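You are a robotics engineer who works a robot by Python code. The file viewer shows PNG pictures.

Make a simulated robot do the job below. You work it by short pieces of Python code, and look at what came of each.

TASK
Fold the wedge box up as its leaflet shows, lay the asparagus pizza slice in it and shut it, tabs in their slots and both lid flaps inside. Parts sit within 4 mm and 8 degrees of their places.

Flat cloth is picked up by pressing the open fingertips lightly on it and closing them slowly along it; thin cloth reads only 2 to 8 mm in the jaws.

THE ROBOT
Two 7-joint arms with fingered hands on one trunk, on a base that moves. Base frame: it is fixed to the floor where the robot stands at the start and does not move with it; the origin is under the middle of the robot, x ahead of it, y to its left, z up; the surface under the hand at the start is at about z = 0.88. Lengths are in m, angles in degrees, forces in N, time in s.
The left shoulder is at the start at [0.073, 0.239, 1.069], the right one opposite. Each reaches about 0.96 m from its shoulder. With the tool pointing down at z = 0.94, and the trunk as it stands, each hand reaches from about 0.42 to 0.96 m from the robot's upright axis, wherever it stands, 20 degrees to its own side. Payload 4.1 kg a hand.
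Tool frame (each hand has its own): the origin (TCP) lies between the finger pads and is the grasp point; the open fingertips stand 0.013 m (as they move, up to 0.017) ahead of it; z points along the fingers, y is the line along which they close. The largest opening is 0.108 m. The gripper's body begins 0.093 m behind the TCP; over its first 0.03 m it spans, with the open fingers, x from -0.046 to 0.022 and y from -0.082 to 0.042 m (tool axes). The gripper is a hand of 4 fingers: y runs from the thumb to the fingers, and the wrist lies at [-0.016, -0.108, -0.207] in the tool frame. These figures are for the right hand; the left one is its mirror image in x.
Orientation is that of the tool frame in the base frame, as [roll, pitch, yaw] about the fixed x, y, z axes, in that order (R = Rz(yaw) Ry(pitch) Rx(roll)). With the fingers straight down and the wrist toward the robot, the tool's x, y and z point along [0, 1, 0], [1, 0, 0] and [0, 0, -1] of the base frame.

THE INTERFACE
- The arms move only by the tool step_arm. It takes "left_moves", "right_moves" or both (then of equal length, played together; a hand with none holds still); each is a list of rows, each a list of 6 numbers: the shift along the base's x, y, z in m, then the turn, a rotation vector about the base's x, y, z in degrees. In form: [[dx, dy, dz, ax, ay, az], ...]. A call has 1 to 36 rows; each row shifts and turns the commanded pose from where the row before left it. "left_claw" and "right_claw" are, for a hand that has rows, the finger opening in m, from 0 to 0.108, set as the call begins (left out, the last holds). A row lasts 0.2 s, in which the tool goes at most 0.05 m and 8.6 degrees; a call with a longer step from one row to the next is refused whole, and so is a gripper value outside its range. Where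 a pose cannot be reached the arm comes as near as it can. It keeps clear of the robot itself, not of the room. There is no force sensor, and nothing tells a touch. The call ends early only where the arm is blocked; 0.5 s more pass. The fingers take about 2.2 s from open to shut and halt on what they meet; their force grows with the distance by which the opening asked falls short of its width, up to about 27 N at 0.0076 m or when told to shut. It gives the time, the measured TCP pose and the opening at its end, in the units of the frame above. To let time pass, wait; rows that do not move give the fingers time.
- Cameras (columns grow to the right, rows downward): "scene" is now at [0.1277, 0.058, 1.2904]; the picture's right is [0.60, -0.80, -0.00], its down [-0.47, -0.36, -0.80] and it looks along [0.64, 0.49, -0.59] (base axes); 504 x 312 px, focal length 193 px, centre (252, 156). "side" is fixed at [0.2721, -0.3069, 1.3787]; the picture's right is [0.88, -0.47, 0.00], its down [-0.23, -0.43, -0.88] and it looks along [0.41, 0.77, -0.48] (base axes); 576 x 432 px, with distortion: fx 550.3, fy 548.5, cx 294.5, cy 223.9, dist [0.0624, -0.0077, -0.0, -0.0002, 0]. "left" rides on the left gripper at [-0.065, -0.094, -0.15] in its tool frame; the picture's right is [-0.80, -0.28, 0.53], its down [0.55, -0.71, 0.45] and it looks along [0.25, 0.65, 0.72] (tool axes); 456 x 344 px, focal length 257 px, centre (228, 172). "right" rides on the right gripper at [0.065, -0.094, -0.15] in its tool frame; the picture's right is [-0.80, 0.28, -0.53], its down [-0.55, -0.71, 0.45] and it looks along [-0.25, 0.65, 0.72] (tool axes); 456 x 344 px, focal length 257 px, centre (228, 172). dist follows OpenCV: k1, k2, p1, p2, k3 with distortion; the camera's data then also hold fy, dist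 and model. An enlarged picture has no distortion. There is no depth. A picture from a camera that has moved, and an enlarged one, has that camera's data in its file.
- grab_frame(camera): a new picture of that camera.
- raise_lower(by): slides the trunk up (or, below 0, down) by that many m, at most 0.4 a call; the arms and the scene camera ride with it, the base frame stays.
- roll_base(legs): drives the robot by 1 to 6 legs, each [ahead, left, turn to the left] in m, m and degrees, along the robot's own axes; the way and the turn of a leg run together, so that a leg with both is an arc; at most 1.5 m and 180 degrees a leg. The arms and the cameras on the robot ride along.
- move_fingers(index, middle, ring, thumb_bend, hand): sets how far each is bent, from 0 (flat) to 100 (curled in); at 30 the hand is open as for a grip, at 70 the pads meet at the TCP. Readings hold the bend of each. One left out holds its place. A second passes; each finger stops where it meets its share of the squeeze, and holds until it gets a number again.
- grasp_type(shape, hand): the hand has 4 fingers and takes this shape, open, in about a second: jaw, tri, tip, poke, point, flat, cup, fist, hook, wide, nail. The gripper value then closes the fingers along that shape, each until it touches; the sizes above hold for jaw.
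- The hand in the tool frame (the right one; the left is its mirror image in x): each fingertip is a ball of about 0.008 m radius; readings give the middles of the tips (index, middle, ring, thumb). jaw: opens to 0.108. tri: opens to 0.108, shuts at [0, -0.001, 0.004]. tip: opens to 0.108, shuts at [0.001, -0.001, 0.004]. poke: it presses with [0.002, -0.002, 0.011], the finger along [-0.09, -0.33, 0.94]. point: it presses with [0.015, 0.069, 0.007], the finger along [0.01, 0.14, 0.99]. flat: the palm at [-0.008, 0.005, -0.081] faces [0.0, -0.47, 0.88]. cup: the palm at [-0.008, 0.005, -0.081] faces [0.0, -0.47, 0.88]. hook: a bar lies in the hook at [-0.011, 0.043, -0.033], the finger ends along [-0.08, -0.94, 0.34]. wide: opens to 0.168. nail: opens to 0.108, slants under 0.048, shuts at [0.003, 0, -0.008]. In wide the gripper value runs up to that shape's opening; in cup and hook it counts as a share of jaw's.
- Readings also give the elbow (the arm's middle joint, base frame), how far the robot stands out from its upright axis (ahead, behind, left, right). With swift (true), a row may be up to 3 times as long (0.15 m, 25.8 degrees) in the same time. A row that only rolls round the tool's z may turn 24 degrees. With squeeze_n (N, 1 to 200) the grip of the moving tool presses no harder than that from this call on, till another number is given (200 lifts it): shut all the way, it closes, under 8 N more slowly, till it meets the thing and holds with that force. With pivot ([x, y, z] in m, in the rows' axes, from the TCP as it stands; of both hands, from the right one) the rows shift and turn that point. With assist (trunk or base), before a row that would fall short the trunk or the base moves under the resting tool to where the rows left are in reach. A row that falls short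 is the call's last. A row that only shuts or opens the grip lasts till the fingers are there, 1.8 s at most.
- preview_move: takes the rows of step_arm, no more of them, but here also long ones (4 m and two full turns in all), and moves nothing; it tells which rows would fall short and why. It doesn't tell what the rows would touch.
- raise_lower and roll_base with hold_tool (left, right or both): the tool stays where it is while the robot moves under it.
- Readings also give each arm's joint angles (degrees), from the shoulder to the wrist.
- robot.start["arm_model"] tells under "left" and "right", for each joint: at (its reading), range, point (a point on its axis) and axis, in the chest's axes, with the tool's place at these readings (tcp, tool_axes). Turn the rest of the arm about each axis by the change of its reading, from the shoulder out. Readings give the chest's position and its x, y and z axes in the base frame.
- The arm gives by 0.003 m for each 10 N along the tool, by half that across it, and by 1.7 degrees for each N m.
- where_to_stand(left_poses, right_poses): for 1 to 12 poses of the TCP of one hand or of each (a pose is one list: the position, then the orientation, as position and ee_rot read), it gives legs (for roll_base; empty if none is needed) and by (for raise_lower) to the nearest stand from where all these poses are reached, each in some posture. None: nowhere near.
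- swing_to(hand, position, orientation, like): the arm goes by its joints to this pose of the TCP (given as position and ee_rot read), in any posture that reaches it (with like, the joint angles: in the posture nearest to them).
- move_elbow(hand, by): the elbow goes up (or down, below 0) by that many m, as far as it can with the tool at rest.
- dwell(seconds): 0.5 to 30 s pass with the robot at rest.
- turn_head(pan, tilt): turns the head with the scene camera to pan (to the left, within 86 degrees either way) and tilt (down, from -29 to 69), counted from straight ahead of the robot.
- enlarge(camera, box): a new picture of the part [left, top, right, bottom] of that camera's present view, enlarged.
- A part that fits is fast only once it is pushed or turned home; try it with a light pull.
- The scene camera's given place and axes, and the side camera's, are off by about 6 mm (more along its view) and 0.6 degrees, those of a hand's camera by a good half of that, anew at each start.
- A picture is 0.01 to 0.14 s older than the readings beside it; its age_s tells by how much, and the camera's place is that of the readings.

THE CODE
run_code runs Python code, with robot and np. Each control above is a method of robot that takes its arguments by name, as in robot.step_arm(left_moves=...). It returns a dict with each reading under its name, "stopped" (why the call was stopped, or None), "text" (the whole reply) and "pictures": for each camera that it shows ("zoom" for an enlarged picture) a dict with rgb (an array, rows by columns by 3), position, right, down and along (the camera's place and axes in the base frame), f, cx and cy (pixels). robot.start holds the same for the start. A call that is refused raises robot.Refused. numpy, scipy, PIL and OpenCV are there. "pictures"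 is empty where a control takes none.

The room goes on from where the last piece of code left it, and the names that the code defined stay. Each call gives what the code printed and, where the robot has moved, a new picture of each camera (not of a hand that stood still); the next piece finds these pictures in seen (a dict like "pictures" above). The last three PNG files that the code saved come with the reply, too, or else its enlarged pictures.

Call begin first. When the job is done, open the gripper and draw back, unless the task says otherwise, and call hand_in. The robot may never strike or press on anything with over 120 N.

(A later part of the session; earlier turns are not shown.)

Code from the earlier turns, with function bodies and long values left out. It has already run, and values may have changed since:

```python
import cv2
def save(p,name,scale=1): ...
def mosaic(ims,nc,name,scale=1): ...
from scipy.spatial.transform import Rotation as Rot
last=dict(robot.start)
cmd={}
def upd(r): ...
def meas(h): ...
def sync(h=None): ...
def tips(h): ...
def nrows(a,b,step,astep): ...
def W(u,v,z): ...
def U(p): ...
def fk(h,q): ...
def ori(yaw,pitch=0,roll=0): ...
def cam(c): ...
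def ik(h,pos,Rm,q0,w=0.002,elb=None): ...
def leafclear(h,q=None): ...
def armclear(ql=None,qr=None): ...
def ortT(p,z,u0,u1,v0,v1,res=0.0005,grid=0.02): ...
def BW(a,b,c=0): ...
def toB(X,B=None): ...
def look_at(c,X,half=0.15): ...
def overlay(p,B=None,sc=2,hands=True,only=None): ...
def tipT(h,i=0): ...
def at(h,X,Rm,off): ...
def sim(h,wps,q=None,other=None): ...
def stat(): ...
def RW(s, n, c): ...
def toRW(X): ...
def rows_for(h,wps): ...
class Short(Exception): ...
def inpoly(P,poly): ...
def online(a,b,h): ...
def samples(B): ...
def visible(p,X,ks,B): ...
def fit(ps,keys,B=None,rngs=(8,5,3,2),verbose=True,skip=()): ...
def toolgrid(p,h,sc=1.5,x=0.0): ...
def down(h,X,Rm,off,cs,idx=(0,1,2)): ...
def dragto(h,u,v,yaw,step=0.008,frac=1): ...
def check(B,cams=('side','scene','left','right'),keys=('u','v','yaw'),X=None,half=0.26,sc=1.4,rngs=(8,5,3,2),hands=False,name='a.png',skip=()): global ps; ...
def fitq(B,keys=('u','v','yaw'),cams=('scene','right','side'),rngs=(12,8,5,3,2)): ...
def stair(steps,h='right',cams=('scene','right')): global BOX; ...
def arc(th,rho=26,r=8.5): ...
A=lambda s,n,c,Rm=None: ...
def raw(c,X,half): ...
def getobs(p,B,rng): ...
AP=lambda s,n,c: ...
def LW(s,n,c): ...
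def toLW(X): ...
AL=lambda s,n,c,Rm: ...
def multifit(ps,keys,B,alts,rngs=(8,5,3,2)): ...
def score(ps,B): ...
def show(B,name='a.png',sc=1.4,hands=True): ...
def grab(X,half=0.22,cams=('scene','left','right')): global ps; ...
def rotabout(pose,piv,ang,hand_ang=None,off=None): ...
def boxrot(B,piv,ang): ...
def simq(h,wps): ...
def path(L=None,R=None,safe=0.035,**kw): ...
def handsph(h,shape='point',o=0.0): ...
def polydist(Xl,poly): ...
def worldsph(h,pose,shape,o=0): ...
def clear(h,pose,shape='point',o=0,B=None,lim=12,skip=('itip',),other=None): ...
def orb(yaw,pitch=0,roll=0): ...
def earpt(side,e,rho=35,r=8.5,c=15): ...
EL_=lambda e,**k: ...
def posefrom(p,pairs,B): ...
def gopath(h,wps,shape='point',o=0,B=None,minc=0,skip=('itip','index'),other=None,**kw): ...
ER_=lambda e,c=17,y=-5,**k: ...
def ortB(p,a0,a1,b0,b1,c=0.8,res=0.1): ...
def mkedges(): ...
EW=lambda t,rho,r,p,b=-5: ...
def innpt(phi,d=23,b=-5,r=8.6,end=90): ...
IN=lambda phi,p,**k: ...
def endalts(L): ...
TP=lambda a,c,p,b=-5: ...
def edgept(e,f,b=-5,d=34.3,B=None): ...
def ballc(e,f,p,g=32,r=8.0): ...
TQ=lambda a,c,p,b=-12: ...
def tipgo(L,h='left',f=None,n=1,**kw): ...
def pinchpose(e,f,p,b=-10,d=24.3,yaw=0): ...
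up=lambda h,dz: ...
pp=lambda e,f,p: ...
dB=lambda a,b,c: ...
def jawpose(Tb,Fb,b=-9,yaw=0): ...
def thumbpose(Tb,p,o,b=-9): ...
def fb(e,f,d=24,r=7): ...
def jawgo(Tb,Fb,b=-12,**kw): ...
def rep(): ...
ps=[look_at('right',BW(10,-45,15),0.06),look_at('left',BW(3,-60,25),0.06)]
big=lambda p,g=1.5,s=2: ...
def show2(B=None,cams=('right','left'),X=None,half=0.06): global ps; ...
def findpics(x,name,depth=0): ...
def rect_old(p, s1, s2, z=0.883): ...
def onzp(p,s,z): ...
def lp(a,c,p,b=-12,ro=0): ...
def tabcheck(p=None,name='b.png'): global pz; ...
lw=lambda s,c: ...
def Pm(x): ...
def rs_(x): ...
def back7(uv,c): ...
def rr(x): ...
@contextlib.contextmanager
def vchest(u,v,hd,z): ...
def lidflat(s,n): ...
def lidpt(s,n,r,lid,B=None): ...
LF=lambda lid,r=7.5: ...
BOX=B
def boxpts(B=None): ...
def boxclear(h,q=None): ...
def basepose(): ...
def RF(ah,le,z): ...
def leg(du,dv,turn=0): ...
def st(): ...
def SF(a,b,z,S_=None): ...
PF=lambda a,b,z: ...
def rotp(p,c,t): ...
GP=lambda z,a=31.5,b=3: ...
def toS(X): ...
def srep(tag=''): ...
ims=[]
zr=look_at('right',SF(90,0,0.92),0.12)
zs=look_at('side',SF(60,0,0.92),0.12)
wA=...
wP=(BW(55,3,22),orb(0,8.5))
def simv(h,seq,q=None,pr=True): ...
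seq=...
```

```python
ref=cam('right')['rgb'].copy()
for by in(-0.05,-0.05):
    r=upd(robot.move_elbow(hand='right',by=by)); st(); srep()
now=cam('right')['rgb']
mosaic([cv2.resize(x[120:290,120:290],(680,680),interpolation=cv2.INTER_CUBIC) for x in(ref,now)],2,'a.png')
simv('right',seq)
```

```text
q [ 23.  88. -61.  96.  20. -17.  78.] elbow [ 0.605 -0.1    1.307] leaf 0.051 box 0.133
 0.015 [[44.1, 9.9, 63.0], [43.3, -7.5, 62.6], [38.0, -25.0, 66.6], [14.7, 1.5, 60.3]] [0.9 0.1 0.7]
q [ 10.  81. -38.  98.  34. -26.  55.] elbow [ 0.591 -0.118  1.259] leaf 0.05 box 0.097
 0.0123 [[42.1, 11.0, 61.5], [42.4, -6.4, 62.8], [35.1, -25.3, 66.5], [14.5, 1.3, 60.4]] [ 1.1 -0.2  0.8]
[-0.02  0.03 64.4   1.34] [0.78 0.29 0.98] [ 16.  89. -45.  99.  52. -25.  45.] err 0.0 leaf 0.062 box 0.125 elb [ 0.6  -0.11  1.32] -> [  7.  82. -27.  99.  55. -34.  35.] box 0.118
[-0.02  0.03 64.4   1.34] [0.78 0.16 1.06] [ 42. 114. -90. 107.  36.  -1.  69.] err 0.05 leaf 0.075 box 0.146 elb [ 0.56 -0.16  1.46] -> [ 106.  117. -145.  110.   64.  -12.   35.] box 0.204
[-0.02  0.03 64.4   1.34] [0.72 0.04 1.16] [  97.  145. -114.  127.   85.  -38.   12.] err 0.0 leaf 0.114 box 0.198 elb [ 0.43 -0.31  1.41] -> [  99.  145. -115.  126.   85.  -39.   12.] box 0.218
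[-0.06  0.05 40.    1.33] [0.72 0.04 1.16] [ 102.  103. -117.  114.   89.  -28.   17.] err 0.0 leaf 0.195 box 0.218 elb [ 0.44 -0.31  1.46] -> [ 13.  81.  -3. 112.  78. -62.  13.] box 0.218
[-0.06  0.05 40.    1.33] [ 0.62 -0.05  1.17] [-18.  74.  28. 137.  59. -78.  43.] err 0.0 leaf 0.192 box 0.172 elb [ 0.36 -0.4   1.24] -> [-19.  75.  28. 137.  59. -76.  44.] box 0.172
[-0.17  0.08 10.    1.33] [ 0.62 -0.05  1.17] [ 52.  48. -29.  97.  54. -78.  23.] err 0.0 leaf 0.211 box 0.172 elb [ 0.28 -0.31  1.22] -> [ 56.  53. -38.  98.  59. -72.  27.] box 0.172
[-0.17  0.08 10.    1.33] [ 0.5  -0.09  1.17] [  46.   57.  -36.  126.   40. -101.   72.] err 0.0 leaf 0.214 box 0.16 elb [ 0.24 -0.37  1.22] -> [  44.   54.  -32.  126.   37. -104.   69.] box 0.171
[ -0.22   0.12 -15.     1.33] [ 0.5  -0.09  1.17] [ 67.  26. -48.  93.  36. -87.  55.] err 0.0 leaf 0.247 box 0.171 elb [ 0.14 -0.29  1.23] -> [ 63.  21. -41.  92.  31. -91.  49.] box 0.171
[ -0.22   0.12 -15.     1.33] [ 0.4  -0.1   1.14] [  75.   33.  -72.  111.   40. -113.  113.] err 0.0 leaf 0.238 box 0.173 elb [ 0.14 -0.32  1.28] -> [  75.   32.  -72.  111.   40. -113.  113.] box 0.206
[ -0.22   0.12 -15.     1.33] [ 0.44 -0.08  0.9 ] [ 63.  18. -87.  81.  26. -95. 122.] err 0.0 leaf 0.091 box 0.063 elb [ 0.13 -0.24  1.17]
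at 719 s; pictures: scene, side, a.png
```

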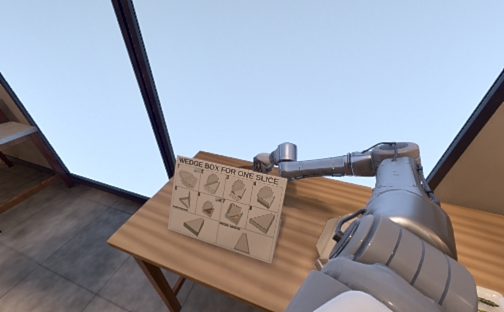

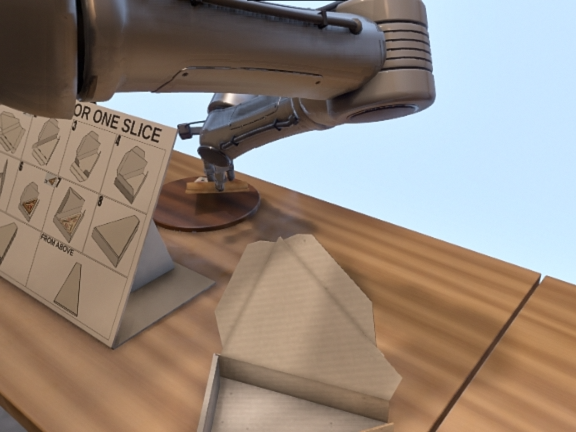

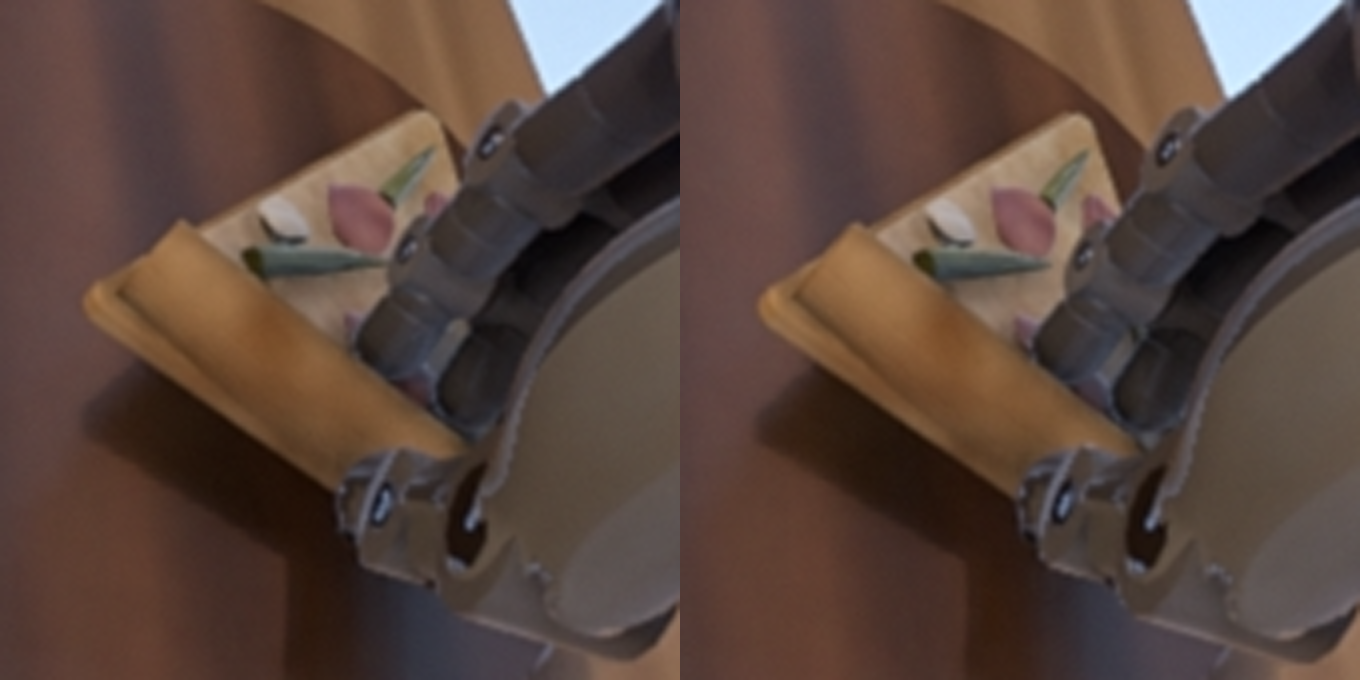

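```python
for z in(0.935,0.92,0.912):
    path(R=[GP(z,a=29.5)],step=0.005,quiet=True,safe=0.015); srep(z)
path(R=[GP(0.910,a=29.5)],rclaw=0.034,quiet=True,safe=0.015); upd(robot.dwell(seconds=0.5))
path(R=[GP(0.95,a=29.5),(W(0.82,0.24,1.0),ori(70,3))],quiet=True,safe=0.015); st()
upd(robot.grasp_type(shape='nail',hand='right'))
for o in(0.045,0.03,0.02):
    path(R=[cmd['right']],rclaw=o,quiet=True); upd(robot.dwell(seconds=0.6)); print(o,last['right_opening'],(np.array(last['right_fingertips'])*1000).round(1).tolist())
zr=look_at('right',W(0.80,0.35,0.9),0.14); zs=look_at('side',W(0.78,0.37,0.89),0.14)
mosaic([ortT(p,0.897,0.68,0.92,0.24,0.50,res=0.0003) for p in(zr,zs)],2,'a.png')
save(big(look_at('scene',meas('right')[0],0.07),1.4,2),'b.png')
```

```text
0.935 0.0086 [[34.9, 8.8, 40.8], [39.4, -8.3, 41.7], [35.6, -26.6, 43.2], [21.3, 2.0, 40.3]] [ 1.8 -0.9 -0.3]
0.92 0.0 [[34.0, 8.0, 29.4], [30.3, -11.0, 30.7], [33.0, -26.9, 33.0], [26.5, 2.7, 30.6]] [ 1.7 -1.5  5.4]
0.912 0.0 [[33.9, 11.1, 29.3], [27.8, -8.8, 30.5], [32.0, -26.2, 32.7], [27.2, 4.3, 32.1]] [ 0.8 -2.4 13.2]
q [ 28.  97. -57.  93. 100. -20.  -4.] elbow [ 0.6   -0.111  1.369] leaf 0.129 box 0.21
0.045 0.0456 [[1.2, 29.8, -7.5], [-9.2, -4.6, -51.1], [-26.6, -8.2, -59.9], [-1.6, -31.3, -9.8]]
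0.03 0.0296 [[2.4, 21.9, -7.6], [-9.2, -4.6, -51.1], [-27.4, -7.6, -59.1], [-0.2, -23.1, -8.8]]
0.02 0.0199 [[1.8, 17.8, -8.3], [-9.2, -4.6, -51.1], [-26.3, -6.8, -59.7], [0.8, -17.9, -9.6]]
at 734 s; pictures: scene, right, side, a.png, b.png
```

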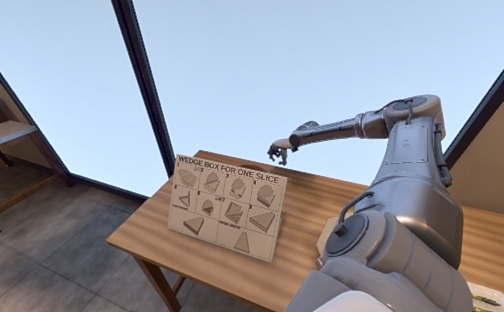

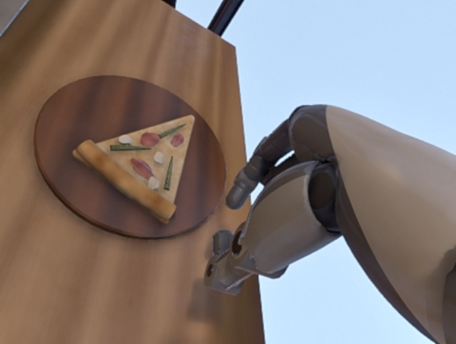

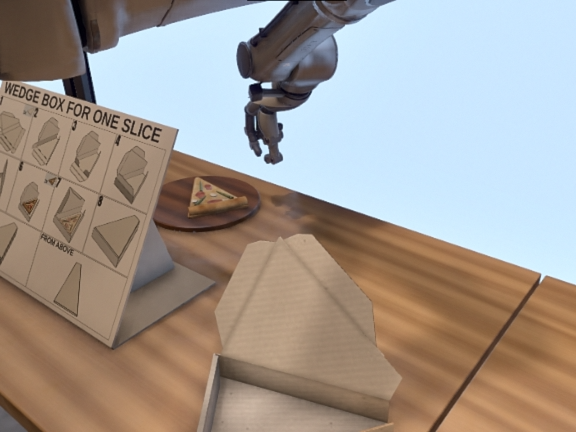

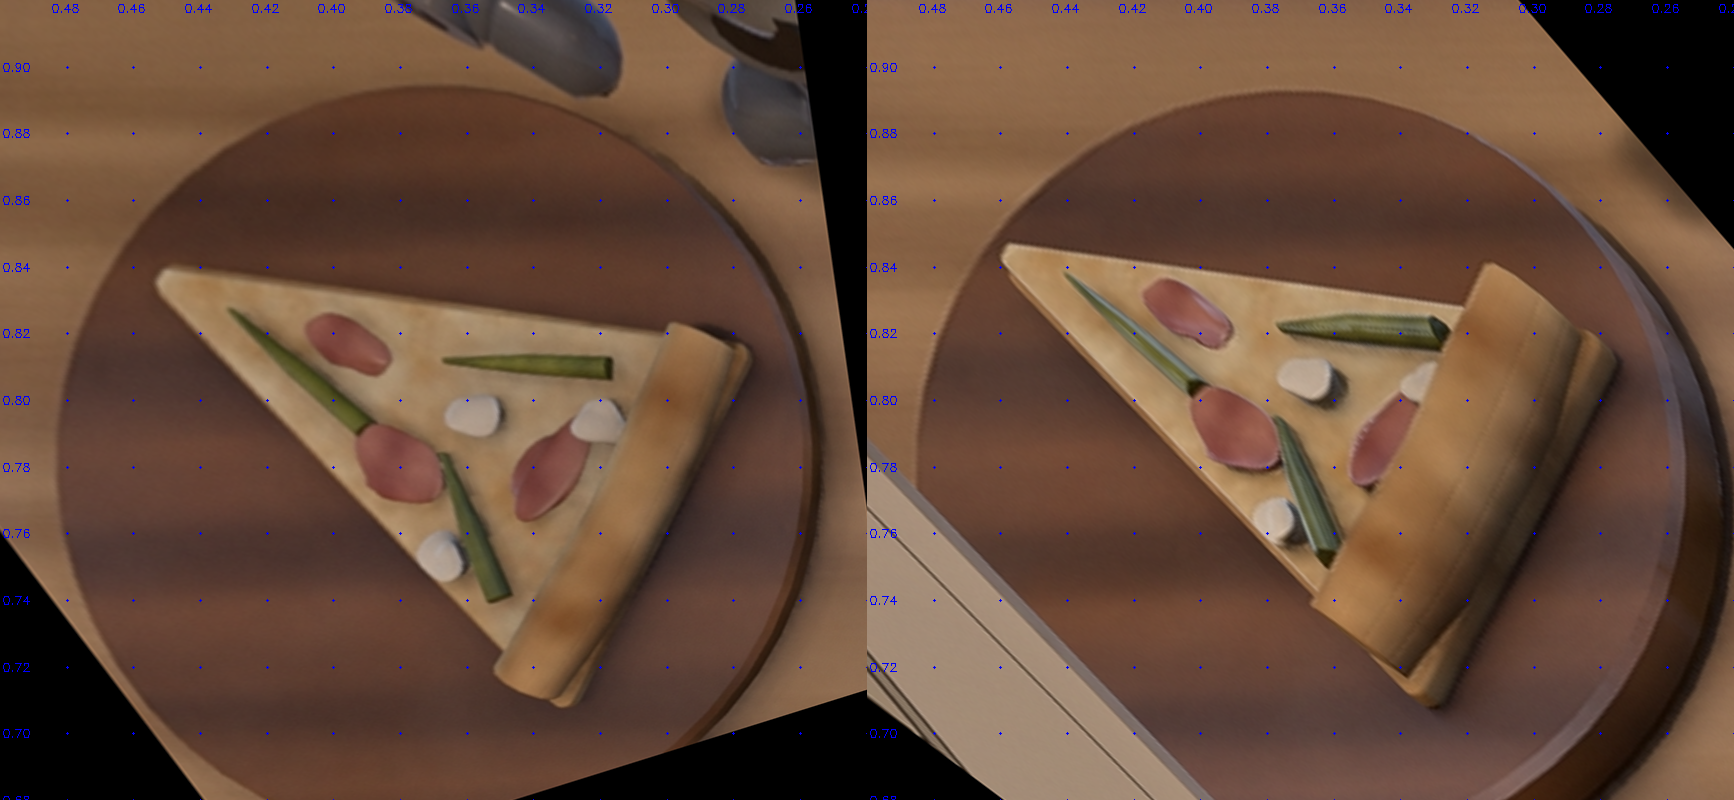

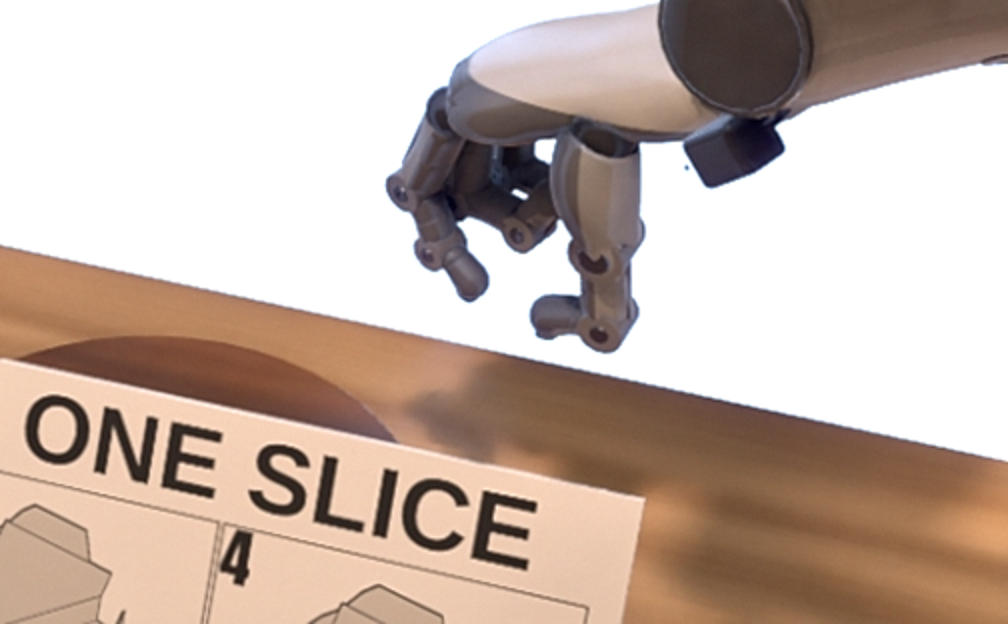

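```python
SLp=dict(u=0.762,v=0.3025,yaw=63.0)
upd(robot.grasp_type(shape='tri',hand='right'))
for o in(0.045,0.032,0.02):
    path(R=[cmd['right']],rclaw=o,quiet=True); upd(robot.dwell(seconds=0.8)); print(o,last['right_opening'],(np.array(last['right_fingertips'])*1000).round(1).tolist())
path(R=[cmd['right']],rclaw=0.032,quiet=True)
upd(robot.move_elbow(hand='right',by=-0.06))
Rg=ori(63,9.5)
path(R=[GP(0.96,a=30,b=0),GP(0.92,a=30,b=0)],quiet=True,safe=0.015); st(); srep()
for z in(0.912,0.908):
    path(R=[GP(z,a=30,b=0)],step=0.004,quiet=True,safe=0.015); srep(z)
st()
zr=look_at('right',SF(35,0,0.905),0.08); zs=look_at('side',SF(35,0,0.905),0.09); mosaic([big(zr,1.3,2),big(zs,1.3,1.6)],2,'a.png')
```

```text
0.045 0.0463 [[9.4, 30.1, 3.7], [-9.9, 29.7, 4.3], [-26.3, -6.8, -59.7], [-3.2, -30.6, 2.9]]
0.032 0.0307 [[8.5, 22.5, 4.5], [-10.0, 24.4, 4.6], [-26.4, -7.3, -60.2], [-2.3, -24.7, 3.2]]
0.02 0.0207 [[9.4, 17.8, 4.4], [-9.9, 18.4, 4.2], [-27.2, -8.3, -58.9], [-0.5, -17.5, 3.2]]
q [  3.  70. -23.  96.  43. -31.  32.] elbow [ 0.571 -0.126  1.188] leaf 0.046 box 0.038
 0.0321 [[54.2, 7.1, 28.6], [54.1, -11.2, 27.6], [11.8, -28.4, 85.0], [5.6, -2.4, 22.0]] [ 1.4 -0.6  0.1]
0.912 0.0321 [[54.5, 8.9, 21.5], [54.4, -9.4, 20.4], [12.0, -26.7, 77.8], [5.8, -0.6, 14.9]] [-0.4 -0.2  1. ]
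0.908 0.0325 [[55.8, 7.5, 19.1], [54.2, -10.4, 18.4], [13.1, -28.0, 75.3], [7.1, -2.0, 12.3]] [1.1 1.  2.5]
q [  4.  69. -24.  95.  43. -30.  32.] elbow [ 0.567 -0.122  1.18 ] leaf 0.043 box 0.029
at 746 s; pictures: scene, right, side, a.png
```

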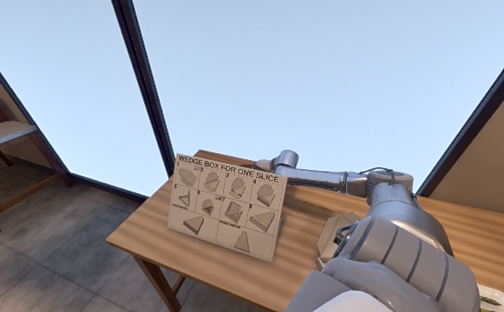

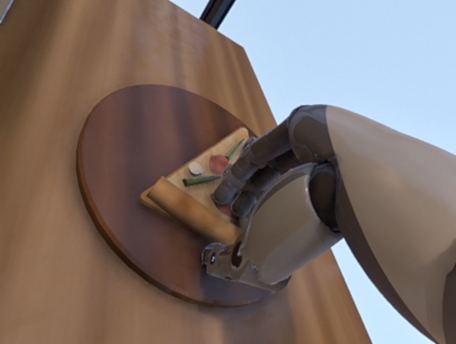

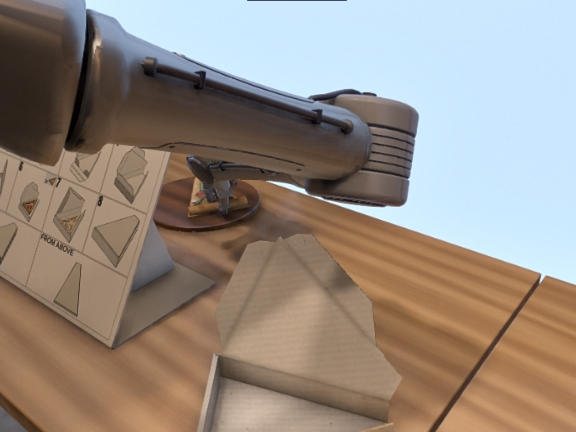

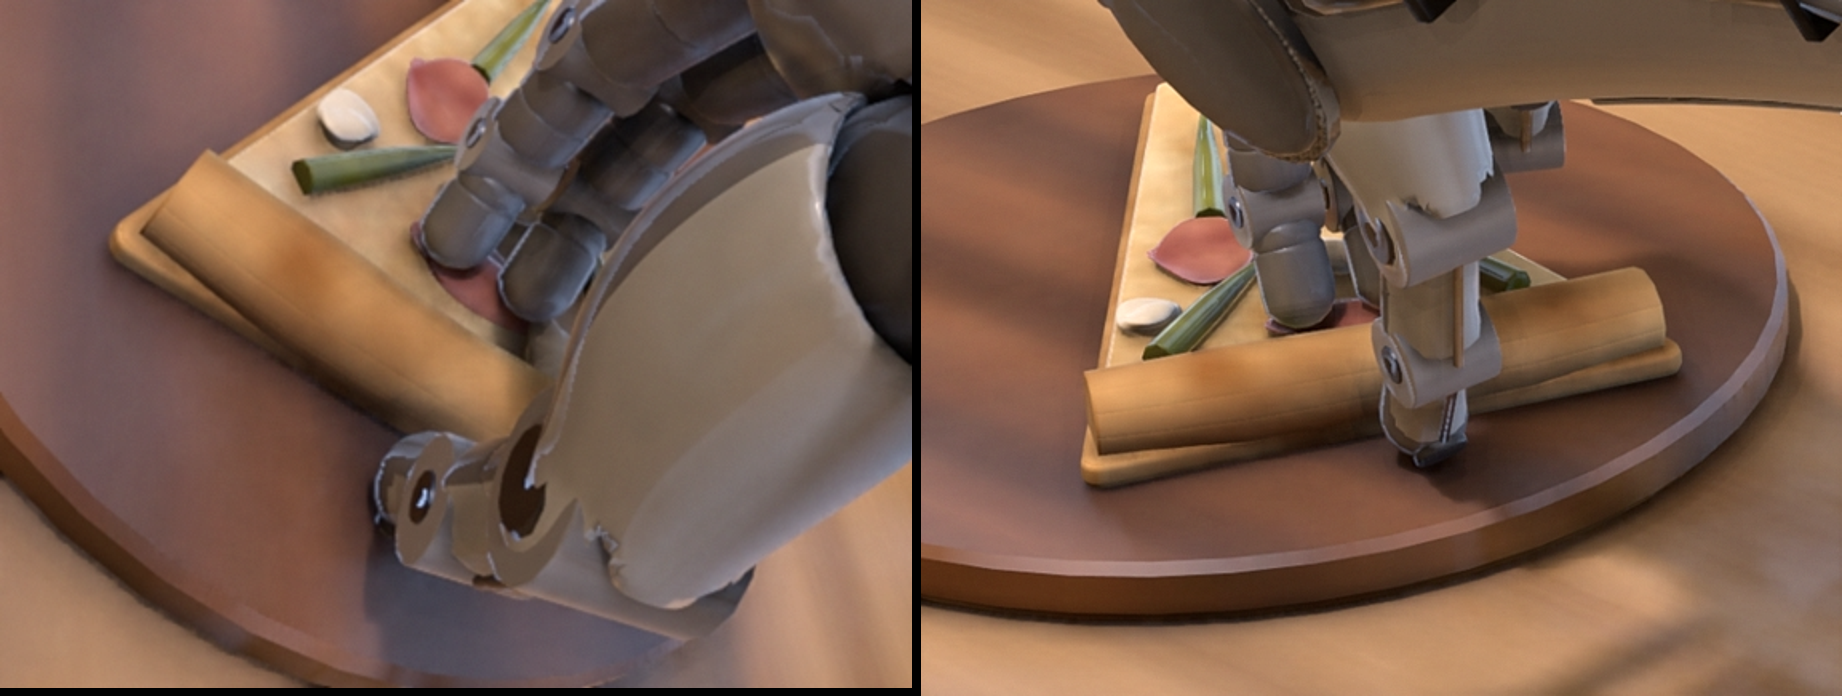

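```python
path(R=[GP(0.914,a=30,b=1)],quiet=True,safe=0.015)
upd(robot.move_elbow(hand='right',by=0.045)); st()
path(R=[GP(0.907,a=30,b=1)],step=0.004,quiet=True,safe=0.015); srep('down')
def srep(tag=''):
    t=np.array([toS(x) for x in tips('right')]); print(tag,last['right_opening'],t[[0,1,3]].round(1).tolist(),'sep',np.linalg.norm((t[0]+t[1])/2-t[3]).round(1))
path(R=[GP(0.906,a=30,b=1)],rclaw=0.0,squeeze_n=20,quiet=True,safe=0.015); upd(robot.dwell(seconds=0.8)); srep('shut')
for z in(0.913,0.922,0.935,0.945):
    path(R=[GP(z,a=30,b=1)],step=0.003,quiet=True,safe=0.015); srep(z)
    if last['right_opening']<0.013: break
ims=[big(look_at('right',SF(90,0,0.92),0.12),1.3,2),big(look_at('side',SF(60,0,0.92),0.12),1.3,1.58)]; mosaic(ims,2,'a.png'); st()
```

```text
q [  8.  77. -37.  95.  36. -22.  48.] elbow [ 0.582 -0.117  1.226] leaf 0.043 box 0.061
down 0.0326 [[54.2, 8.7, 19.3], [52.4, -8.8, 18.7], [11.1, -26.9, 75.1], [5.6, -0.7, 12.2]] [ 0.7 -0.6  3.5]
shut 0.0177 [[44.6, 10.8, 18.0], [45.3, -8.3, 19.4], [9.7, -0.2, 13.8]] sep 35.6
0.913 0.0142 [[41.8, 9.3, 19.3], [41.2, -9.5, 19.0], [9.5, -1.1, 14.7]] sep 32.3
0.922 0.0137 [[42.5, 9.8, 27.5], [41.4, -10.2, 28.0], [11.4, -1.1, 24.4]] sep 30.7
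0.935 0.014 [[40.4, 10.2, 42.0], [41.7, -9.9, 41.9], [9.8, -0.3, 38.4]] sep 31.5
0.945 0.0135 [[43.5, 8.0, 52.6], [43.9, -10.1, 51.8], [13.2, -1.8, 47.5]] sep 30.8
q [  8.  81. -36.  98.  38. -23.  48.] elbow [ 0.588 -0.125  1.251] leaf 0.049 box 0.087
at 755 s; pictures: scene, right, side, a.png
```

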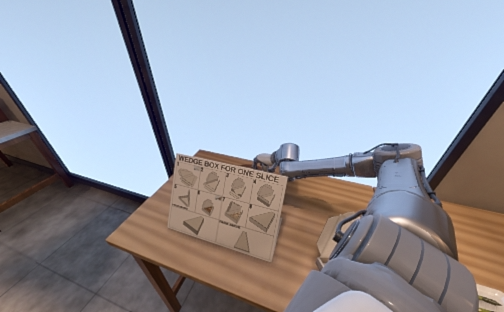

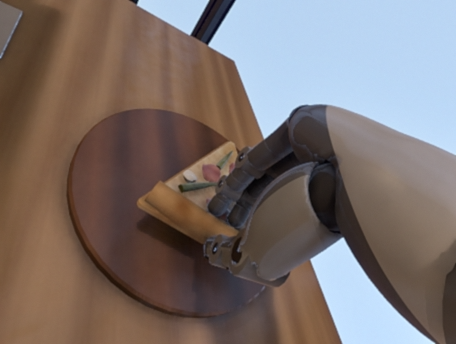

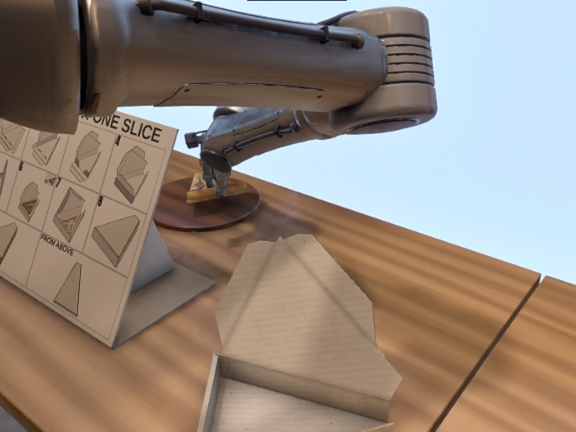

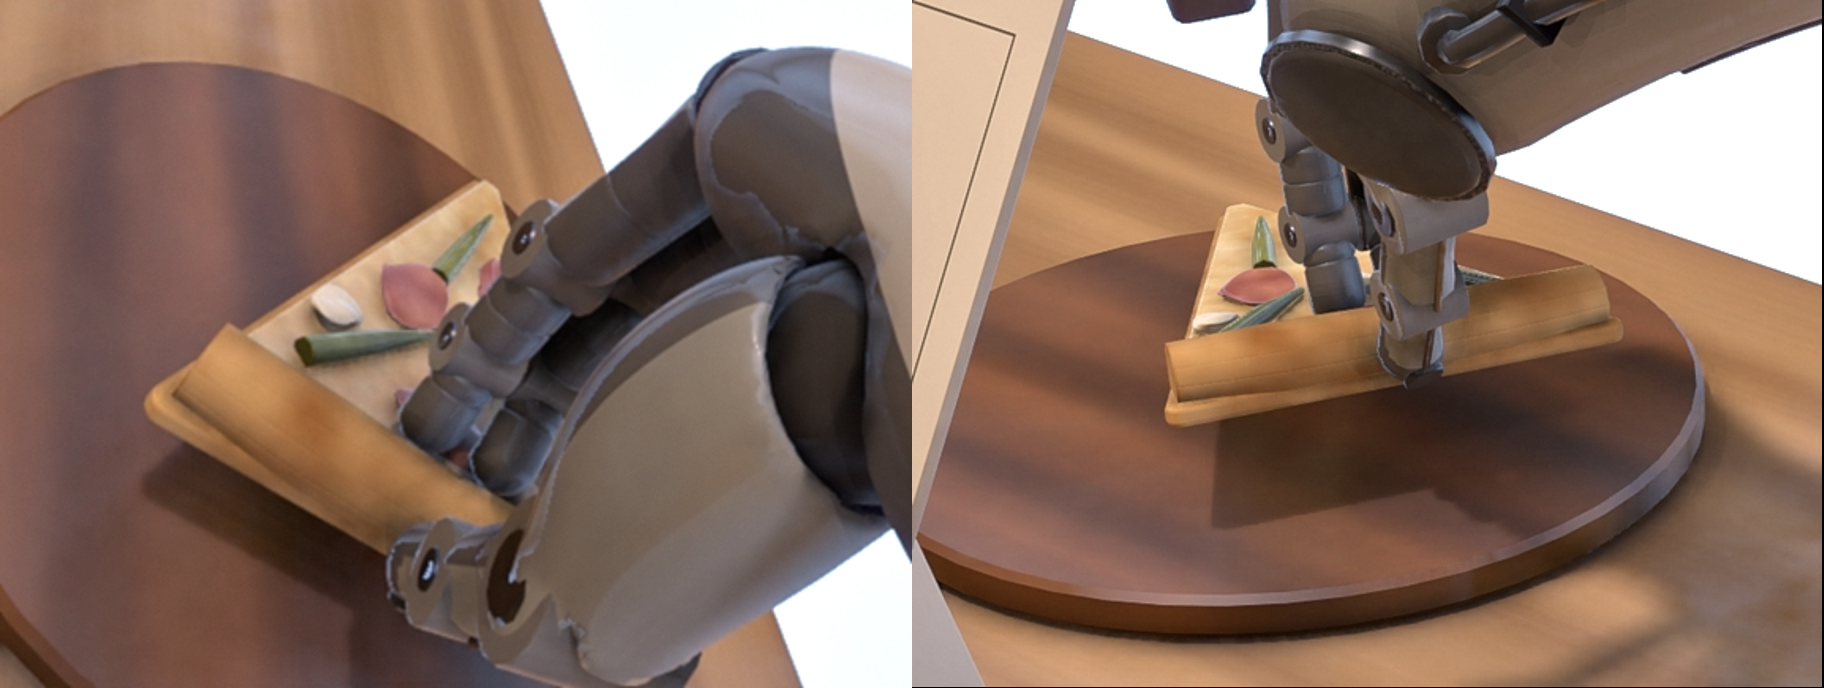

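```python
def crop(): return cv2.resize(cam('right')['rgb'][120:290,120:290],(510,510),interpolation=cv2.INTER_CUBIC)
ims=[crop()]
upd(robot.dwell(seconds=8)); srep('wait'); ims.append(crop())
for i in range(2):
    path(R=[GP(0.955,a=30,b=1),GP(0.945,a=30,b=-14),GP(0.945,a=40,b=1),GP(0.945,a=30,b=1)],step=0.016,quiet=True,safe=0.015); srep('wiggle'); ims.append(crop())
    if last['right_opening']<0.012: break
for by in(0.03,-0.03):
    upd(robot.move_elbow(hand='right',by=by)); srep('elbow'); ims.append(crop())
    if last['right_opening']<0.012: break
mosaic(ims,3,'a.png'); st()
```

```text
wait 0.0137 [[42.6, 10.8, 51.0], [43.9, -10.1, 51.6], [13.2, -1.8, 47.3]] sep 30.3
wiggle 0.0137 [[42.7, 10.9, 51.4], [44.0, -10.0, 52.0], [13.3, -1.7, 47.7]] sep 30.3
wiggle 0.0137 [[42.7, 10.0, 51.9], [44.1, -10.3, 51.9], [13.5, -2.0, 47.6]] sep 30.3
elbow 0.0137 [[43.4, 9.1, 51.7], [44.8, -11.2, 51.8], [14.2, -2.9, 47.5]] sep 30.3
elbow 0.0137 [[43.4, 9.2, 51.6], [44.8, -11.1, 51.7], [14.2, -2.8, 47.4]] sep 30.3
q [  9.  81. -38.  98.  38. -22.  49.] elbow [ 0.593 -0.121  1.254] leaf 0.05 box 0.089
at 769 s; pictures: scene, side, a.png
```

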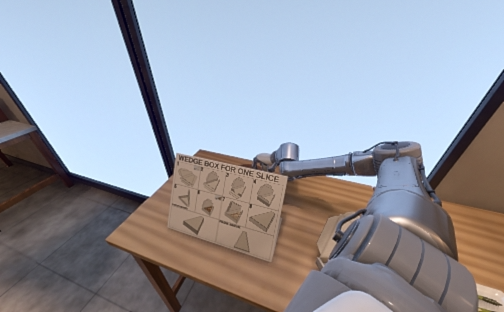

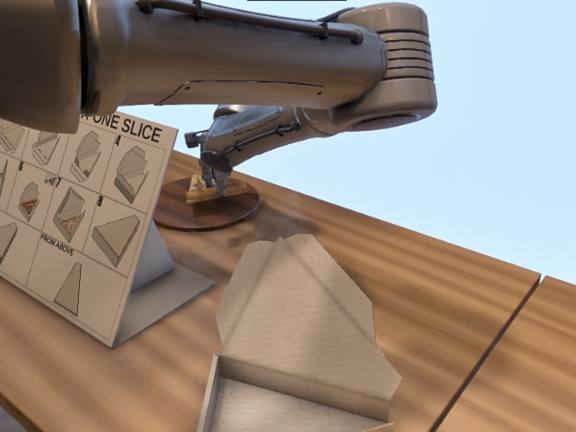

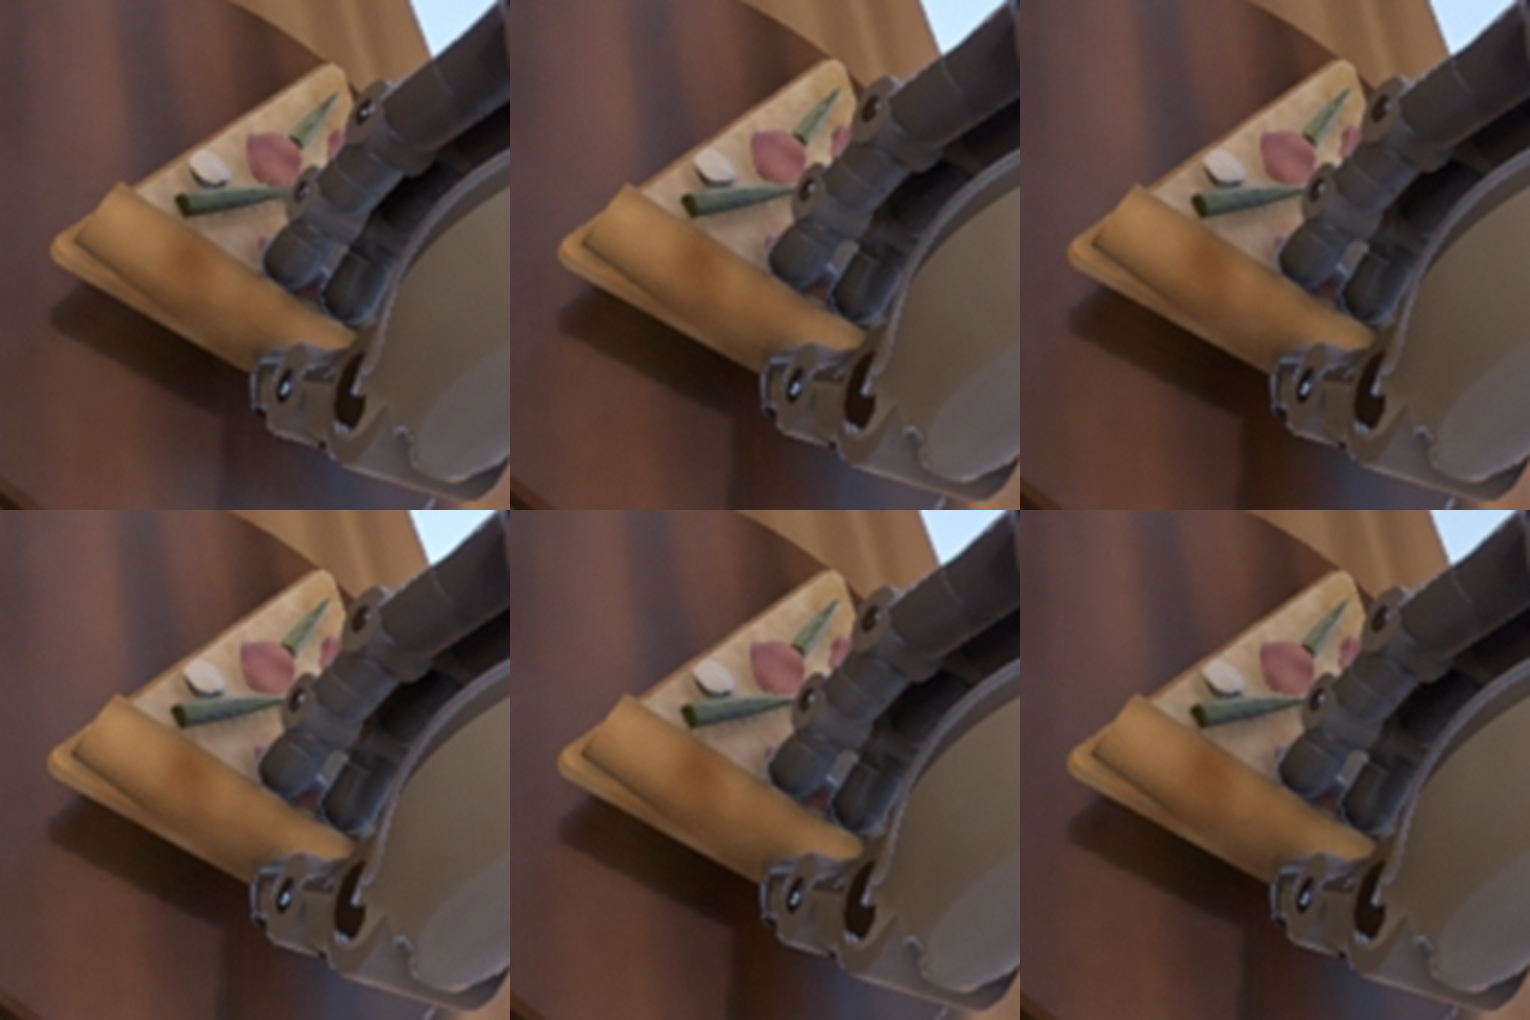

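```python
def carry(w,ez=None,step=0.012,seg=0.06,safe=0.03):
    cur=cmd['right']; rv=Rot.from_matrix(w[1]@cur[1].T).as_rotvec(); n=int(max(np.linalg.norm(w[0]-cur[0])/seg,np.degrees(np.linalg.norm(rv))/15))+1
    for t in np.arange(1,n+1)/n:
        path(R=[(cur[0]+(w[0]-cur[0])*t,Rot.from_rotvec(rv*t).as_matrix()@cur[1])],step=step,astep=3,quiet=True,safe=safe)
        assert last['right_opening']>0.012,'grip changed'
        if ez and last['right_elbow'][2]>ez+0.025: upd(robot.move_elbow(hand='right',by=round(ez-last['right_elbow'][2],3)))
    print(U(meas('right')[0]).round(3),last['right_opening'],end=' '); st()
carry((W(0.78,0.28,0.975),ori(63,7)),1.25)
carry((W(0.785,0.17,1.04),ori(62,6)),1.25)
carry((W(0.73,0.06,1.14),ori(57,6)),1.27)
seq2=[((-0.06,0.05,40,1.335),None,1.27),(None,(W(0.64,-0.04,1.16),ori(30,6)),1.25),((-0.17,0.08,10,1.335),None,1.25),(None,(W(0.50,-0.10,1.15),ori(-5,6)),1.2),((-0.22,0.12,-15,1.335),None,1.2),(None,(W(0.41,-0.11,1.05),ori(-45,9.5)),1.15),(None,wP,None)]
simv('right',seq2)
```

```text
[0.78  0.279 0.975] 0.0137 q [  1.  81. -21. 101.  55. -31.  31.] elbow [ 0.581 -0.147  1.256] leaf 0.071 box 0.1
[0.786 0.17  1.04 ] 0.0134 q [-26.  76.  18. 108.  70. -44.  11.] elbow [ 0.537 -0.232  1.256] leaf 0.099 box 0.132
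[0.731 0.059 1.141] 0.0142 q [-48.  66.  53. 124.  76. -59.  11.] elbow [ 0.457 -0.321  1.268] leaf 0.184 box 0.201
[-0.06  0.05 40.    1.34] [0.73 0.06 1.14] [ 16.  78.  -8. 110.  75. -58.  10.] err 0.0 leaf 0.179 box 0.199 elb [ 0.45 -0.31  1.27] -> [ 16.  79.  -8. 110.  75. -58.  10.] box 0.200
[-0.06  0.05 40.    1.34] [ 0.64 -0.04  1.16] [-16.  74.  22. 134.  54. -73.  44.] err 0.0 leaf 0.182 box 0.17 elb [ 0.36 -0.39  1.24] -> [-17.  75.  22. 134.  54. -72.  45.] box 0.170
[-0.17  0.08 10.    1.34] [ 0.64 -0.04  1.16] [ 52.  45. -30.  93.  52. -74.  21.] err 0.0 leaf 0.205 box 0.17 elb [ 0.28 -0.3   1.21] -> [ 56.  52. -40.  94.  57. -67.  26.] box 0.170
[-0.17  0.08 10.    1.34] [ 0.5  -0.1   1.15] [ 42.  58. -36. 127.  34. -97.  72.] err 0.0 leaf 0.207 box 0.146 elb [ 0.22 -0.38  1.21] -> [ 41.  56. -34. 127.  33. -98.  71.] box 0.155
[ -0.22   0.12 -15.     1.34] [ 0.5  -0.1   1.15] [ 64.  28. -50.  94.  34. -83.  56.] err 0.0 leaf 0.248 box 0.155 elb [ 0.12 -0.31  1.22] -> [ 62.  25. -46.  94.  30. -86.  52.] box 0.155
[ -0.22   0.12 -15.     1.34] [ 0.41 -0.11  1.05] [  49.   17.  -53.   99.    3. -112.   86.] err 0.0 leaf 0.194 box 0.14 elb [ 0.08 -0.25  1.11] -> [  55.   23.  -62.  102.   13. -111.   97.] box 0.151
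[ -0.22   0.12 -15.     1.34] [ 0.44 -0.08  0.9 ] [ 51.  12. -70.  77.   9. -98. 107.] err 0.0 leaf 0.091 box 0.063 elb [ 0.09 -0.22  1.11]
at 782 s; pictures: scene, right, side
```

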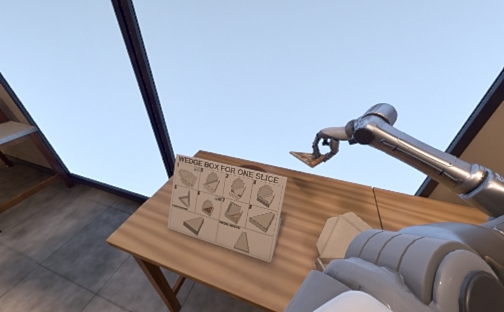

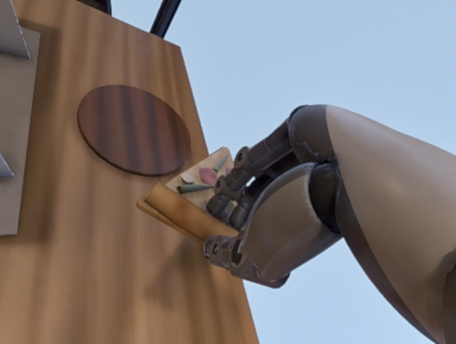

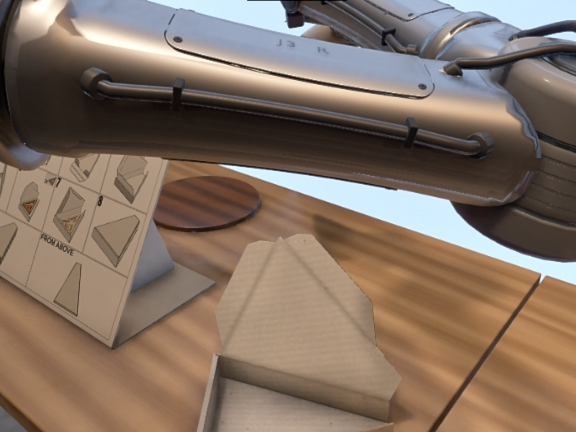

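```python
def baseto(u,v,hd,hold=None):
    u0,v0,h0=basepose(); legs=[]
    if np.hypot(u-u0,v-v0)>0.01: legs.append(leg(u-u0,v-v0))
    if abs(hd-h0)>1: legs.append([0,0,float(hd-h0)])
    kw={'hold_tool':hold} if hold else {}
    r=upd(robot.roll_base(legs=legs,**kw)); sync('left')
    p0=cmd['right'][0]; sync('right')
    print(r['stopped'],np.round(basepose(),3),'tool moved',((cmd['right'][0]-p0)*1000).round(0),last['right_opening'],'left leaf',round(leafclear('left'),3),'arms',round(armclear(),3)); st()
baseto(-0.06,0.05,40,'right')
carry((W(0.64,-0.04,1.16),ori(30,6)),1.25)
baseto(-0.17,0.06,10,'right')
for bb in[(-0.28,0.06,-5),(-0.28,0.12,-10),(-0.25,0.06,0)]:
    simv('right',[(None,(W(0.52,-0.10,1.15),ori(0,6)),1.22),((*bb,1.335),None,1.2),(None,(W(0.42,-0.11,1.05),ori(-45,9.5)),1.17),(None,wP,None)]); print()
```

```text
None [-0.06   0.048 40.1  ] tool moved [1. 3. 2.] 0.0141 left leaf 0.352 arms 0.346
q [ 18.  86. -15. 111.  80. -50.  13.] elbow [ 0.453 -0.325  1.309] leaf 0.184 box 0.204
[ 0.637 -0.043  1.161] 0.0141 q [-16.  73.  25. 135.  55. -75.  43.] elbow [ 0.363 -0.394  1.229] leaf 0.209 box 0.169
None [-0.17   0.063 10.3  ] tool moved [-2. -2. -0.] 0.0 left leaf 0.222 arms 0.344
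q [ 54.  47. -33.  96.  52. -74.  25.] elbow [ 0.287 -0.319  1.217] leaf 0.206 box 0.169
[-0.17  0.06 10.3   1.33] [ 0.52 -0.1   1.15] [ 41.  51. -30. 123.  33. -98.  62.] err 0.0 leaf 0.208 box 0.145 elb [ 0.24 -0.37  1.17] -> [ 45.  59. -38. 124.  37. -92.  69.] box 0.150
[-0.28  0.06 -5.    1.34] [ 0.52 -0.1   1.15] [ 67.  32. -51.  84.  37. -76.  53.] err 0.0 leaf 0.244 box 0.15 elb [ 0.13 -0.32  1.25] -> [ 62.  24. -39.  82.  28. -82.  44.] box 0.150
[-0.28  0.06 -5.    1.34] [ 0.42 -0.11  1.05] [  49.   14.  -45.   89.   -3. -110.   84.] err 0.0 leaf 0.187 box 0.13 elb [ 0.08 -0.24  1.11] -> [  58.   25.  -61.   93.   16. -110.  101.] box 0.142
[-0.28  0.06 -5.    1.34] [ 0.44 -0.08  0.9 ] [ 54.  14. -68.  69.  13. -97. 111.] err 0.0 leaf 0.091 box 0.063 elb [ 0.1  -0.22  1.12] 

[-0.17  0.06 10.3   1.33] [ 0.52 -0.1   1.15] [ 41.  51. -30. 123.  33. -98.  62.] err 0.0 leaf 0.208 box 0.145 elb [ 0.24 -0.37  1.17] -> [ 45.  59. -38. 124.  37. -92.  69.] box 0.150
[ -0.28   0.12 -10.     1.34] [ 0.52 -0.1   1.15] [ 68.  30. -51.  79.  40. -72.  47.] err 0.0 leaf 0.244 box 0.15 elb [ 0.11 -0.28  1.25] -> [ 63.  21. -35.  77.  29. -79.  36.] box 0.150
[ -0.28   0.12 -10.     1.34] [ 0.42 -0.11  1.05] [  48.   12.  -41.   86.   -5. -105.   77.] err 0.0 leaf 0.187 box 0.13 elb [ 0.06 -0.2   1.1 ] -> [  57.   25.  -60.   91.   15. -105.   95.] box 0.142
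[ -0.28   0.12 -10.     1.34] [ 0.44 -0.08  0.9 ] [ 54.  13. -67.  67.  11. -92. 106.] err 0.0 leaf 0.091 box 0.063 elb [ 0.07 -0.19  1.12] 

[-0.17  0.06 10.3   1.33] [ 0.52 -0.1   1.15] [ 41.  51. -30. 123.  33. -98.  62.] err 0.0 leaf 0.208 box 0.145 elb [ 0.24 -0.37  1.17] -> [ 45.  59. -38. 124.  37. -92.  69.] box 0.150
[-0.25  0.06  0.    1.34] [ 0.52 -0.1   1.15] [ 60.  40. -48.  97.  36. -82.  58.] err 0.0 leaf 0.244 box 0.15 elb [ 0.17 -0.35  1.23] -> [ 57.  35. -41.  96.  32. -86.  52.] box 0.150
[-0.25  0.06  0.    1.34] [ 0.42 -0.11  1.05] [  59.   38.  -69.  107.   27. -113.  115.] err 0.0 leaf 0.187 box 0.13 elb [ 0.16 -0.33  1.21] -> [  59.   37.  -69.  107.   27. -113.  114.] box 0.142
[-0.25  0.06  0.    1.34] [ 0.44 -0.08  0.9 ] [  54.   26.  -76.   85.   22. -102.  123.] err 0.0 leaf 0.091 box 0.063 elb [ 0.15 -0.27  1.14]
at 802 s; pictures: scene, right, left, side
```

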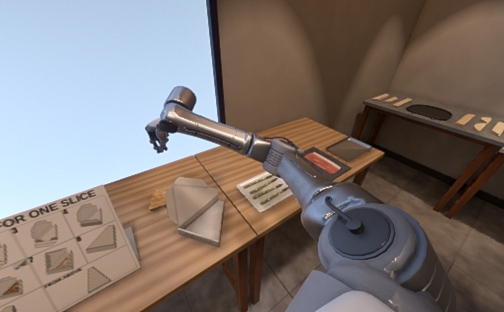

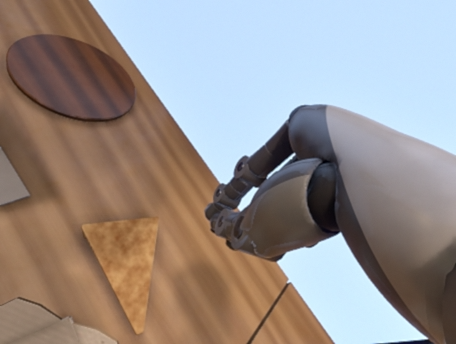

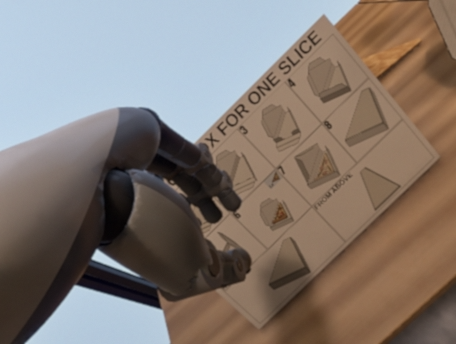

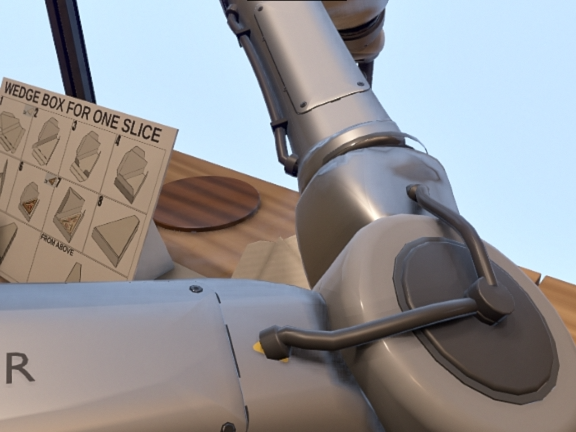

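```python
upd(robot.turn_head(pan=-12,tilt=40))
path(R=[(W(0.66,-0.14,1.15),ori(30,0))],rclaw=0.05,quiet=True); st()
grab(BW(90,20,60),0.22,cams=('scene','right','left'))
B=multifit(ps,['u','v','yaw','lid','wl'],BOX,[{}],rngs=(8,5,3,2))
zr=look_at('right',W(0.68,0.0,0.89),0.15); zc=look_at('scene',W(0.62,0.0,0.9),0.25)
mosaic([ortT(zr,0.897,0.54,0.82,-0.16,0.16,res=0.0004),big(zc,1.2,1.8)],2,'a.png')
```

```text
q [ 55.  52. -31.  85.  62. -75.  12.] elbow [ 0.278 -0.35   1.239] leaf 0.294 box 0.189
{'u': 0.3997, 'v': -0.044, 'yaw': -52.3, 'lid': -23.2, 'wl': 89.6} score 105.69
at 805 s; pictures: scene, right, side, a.png
```

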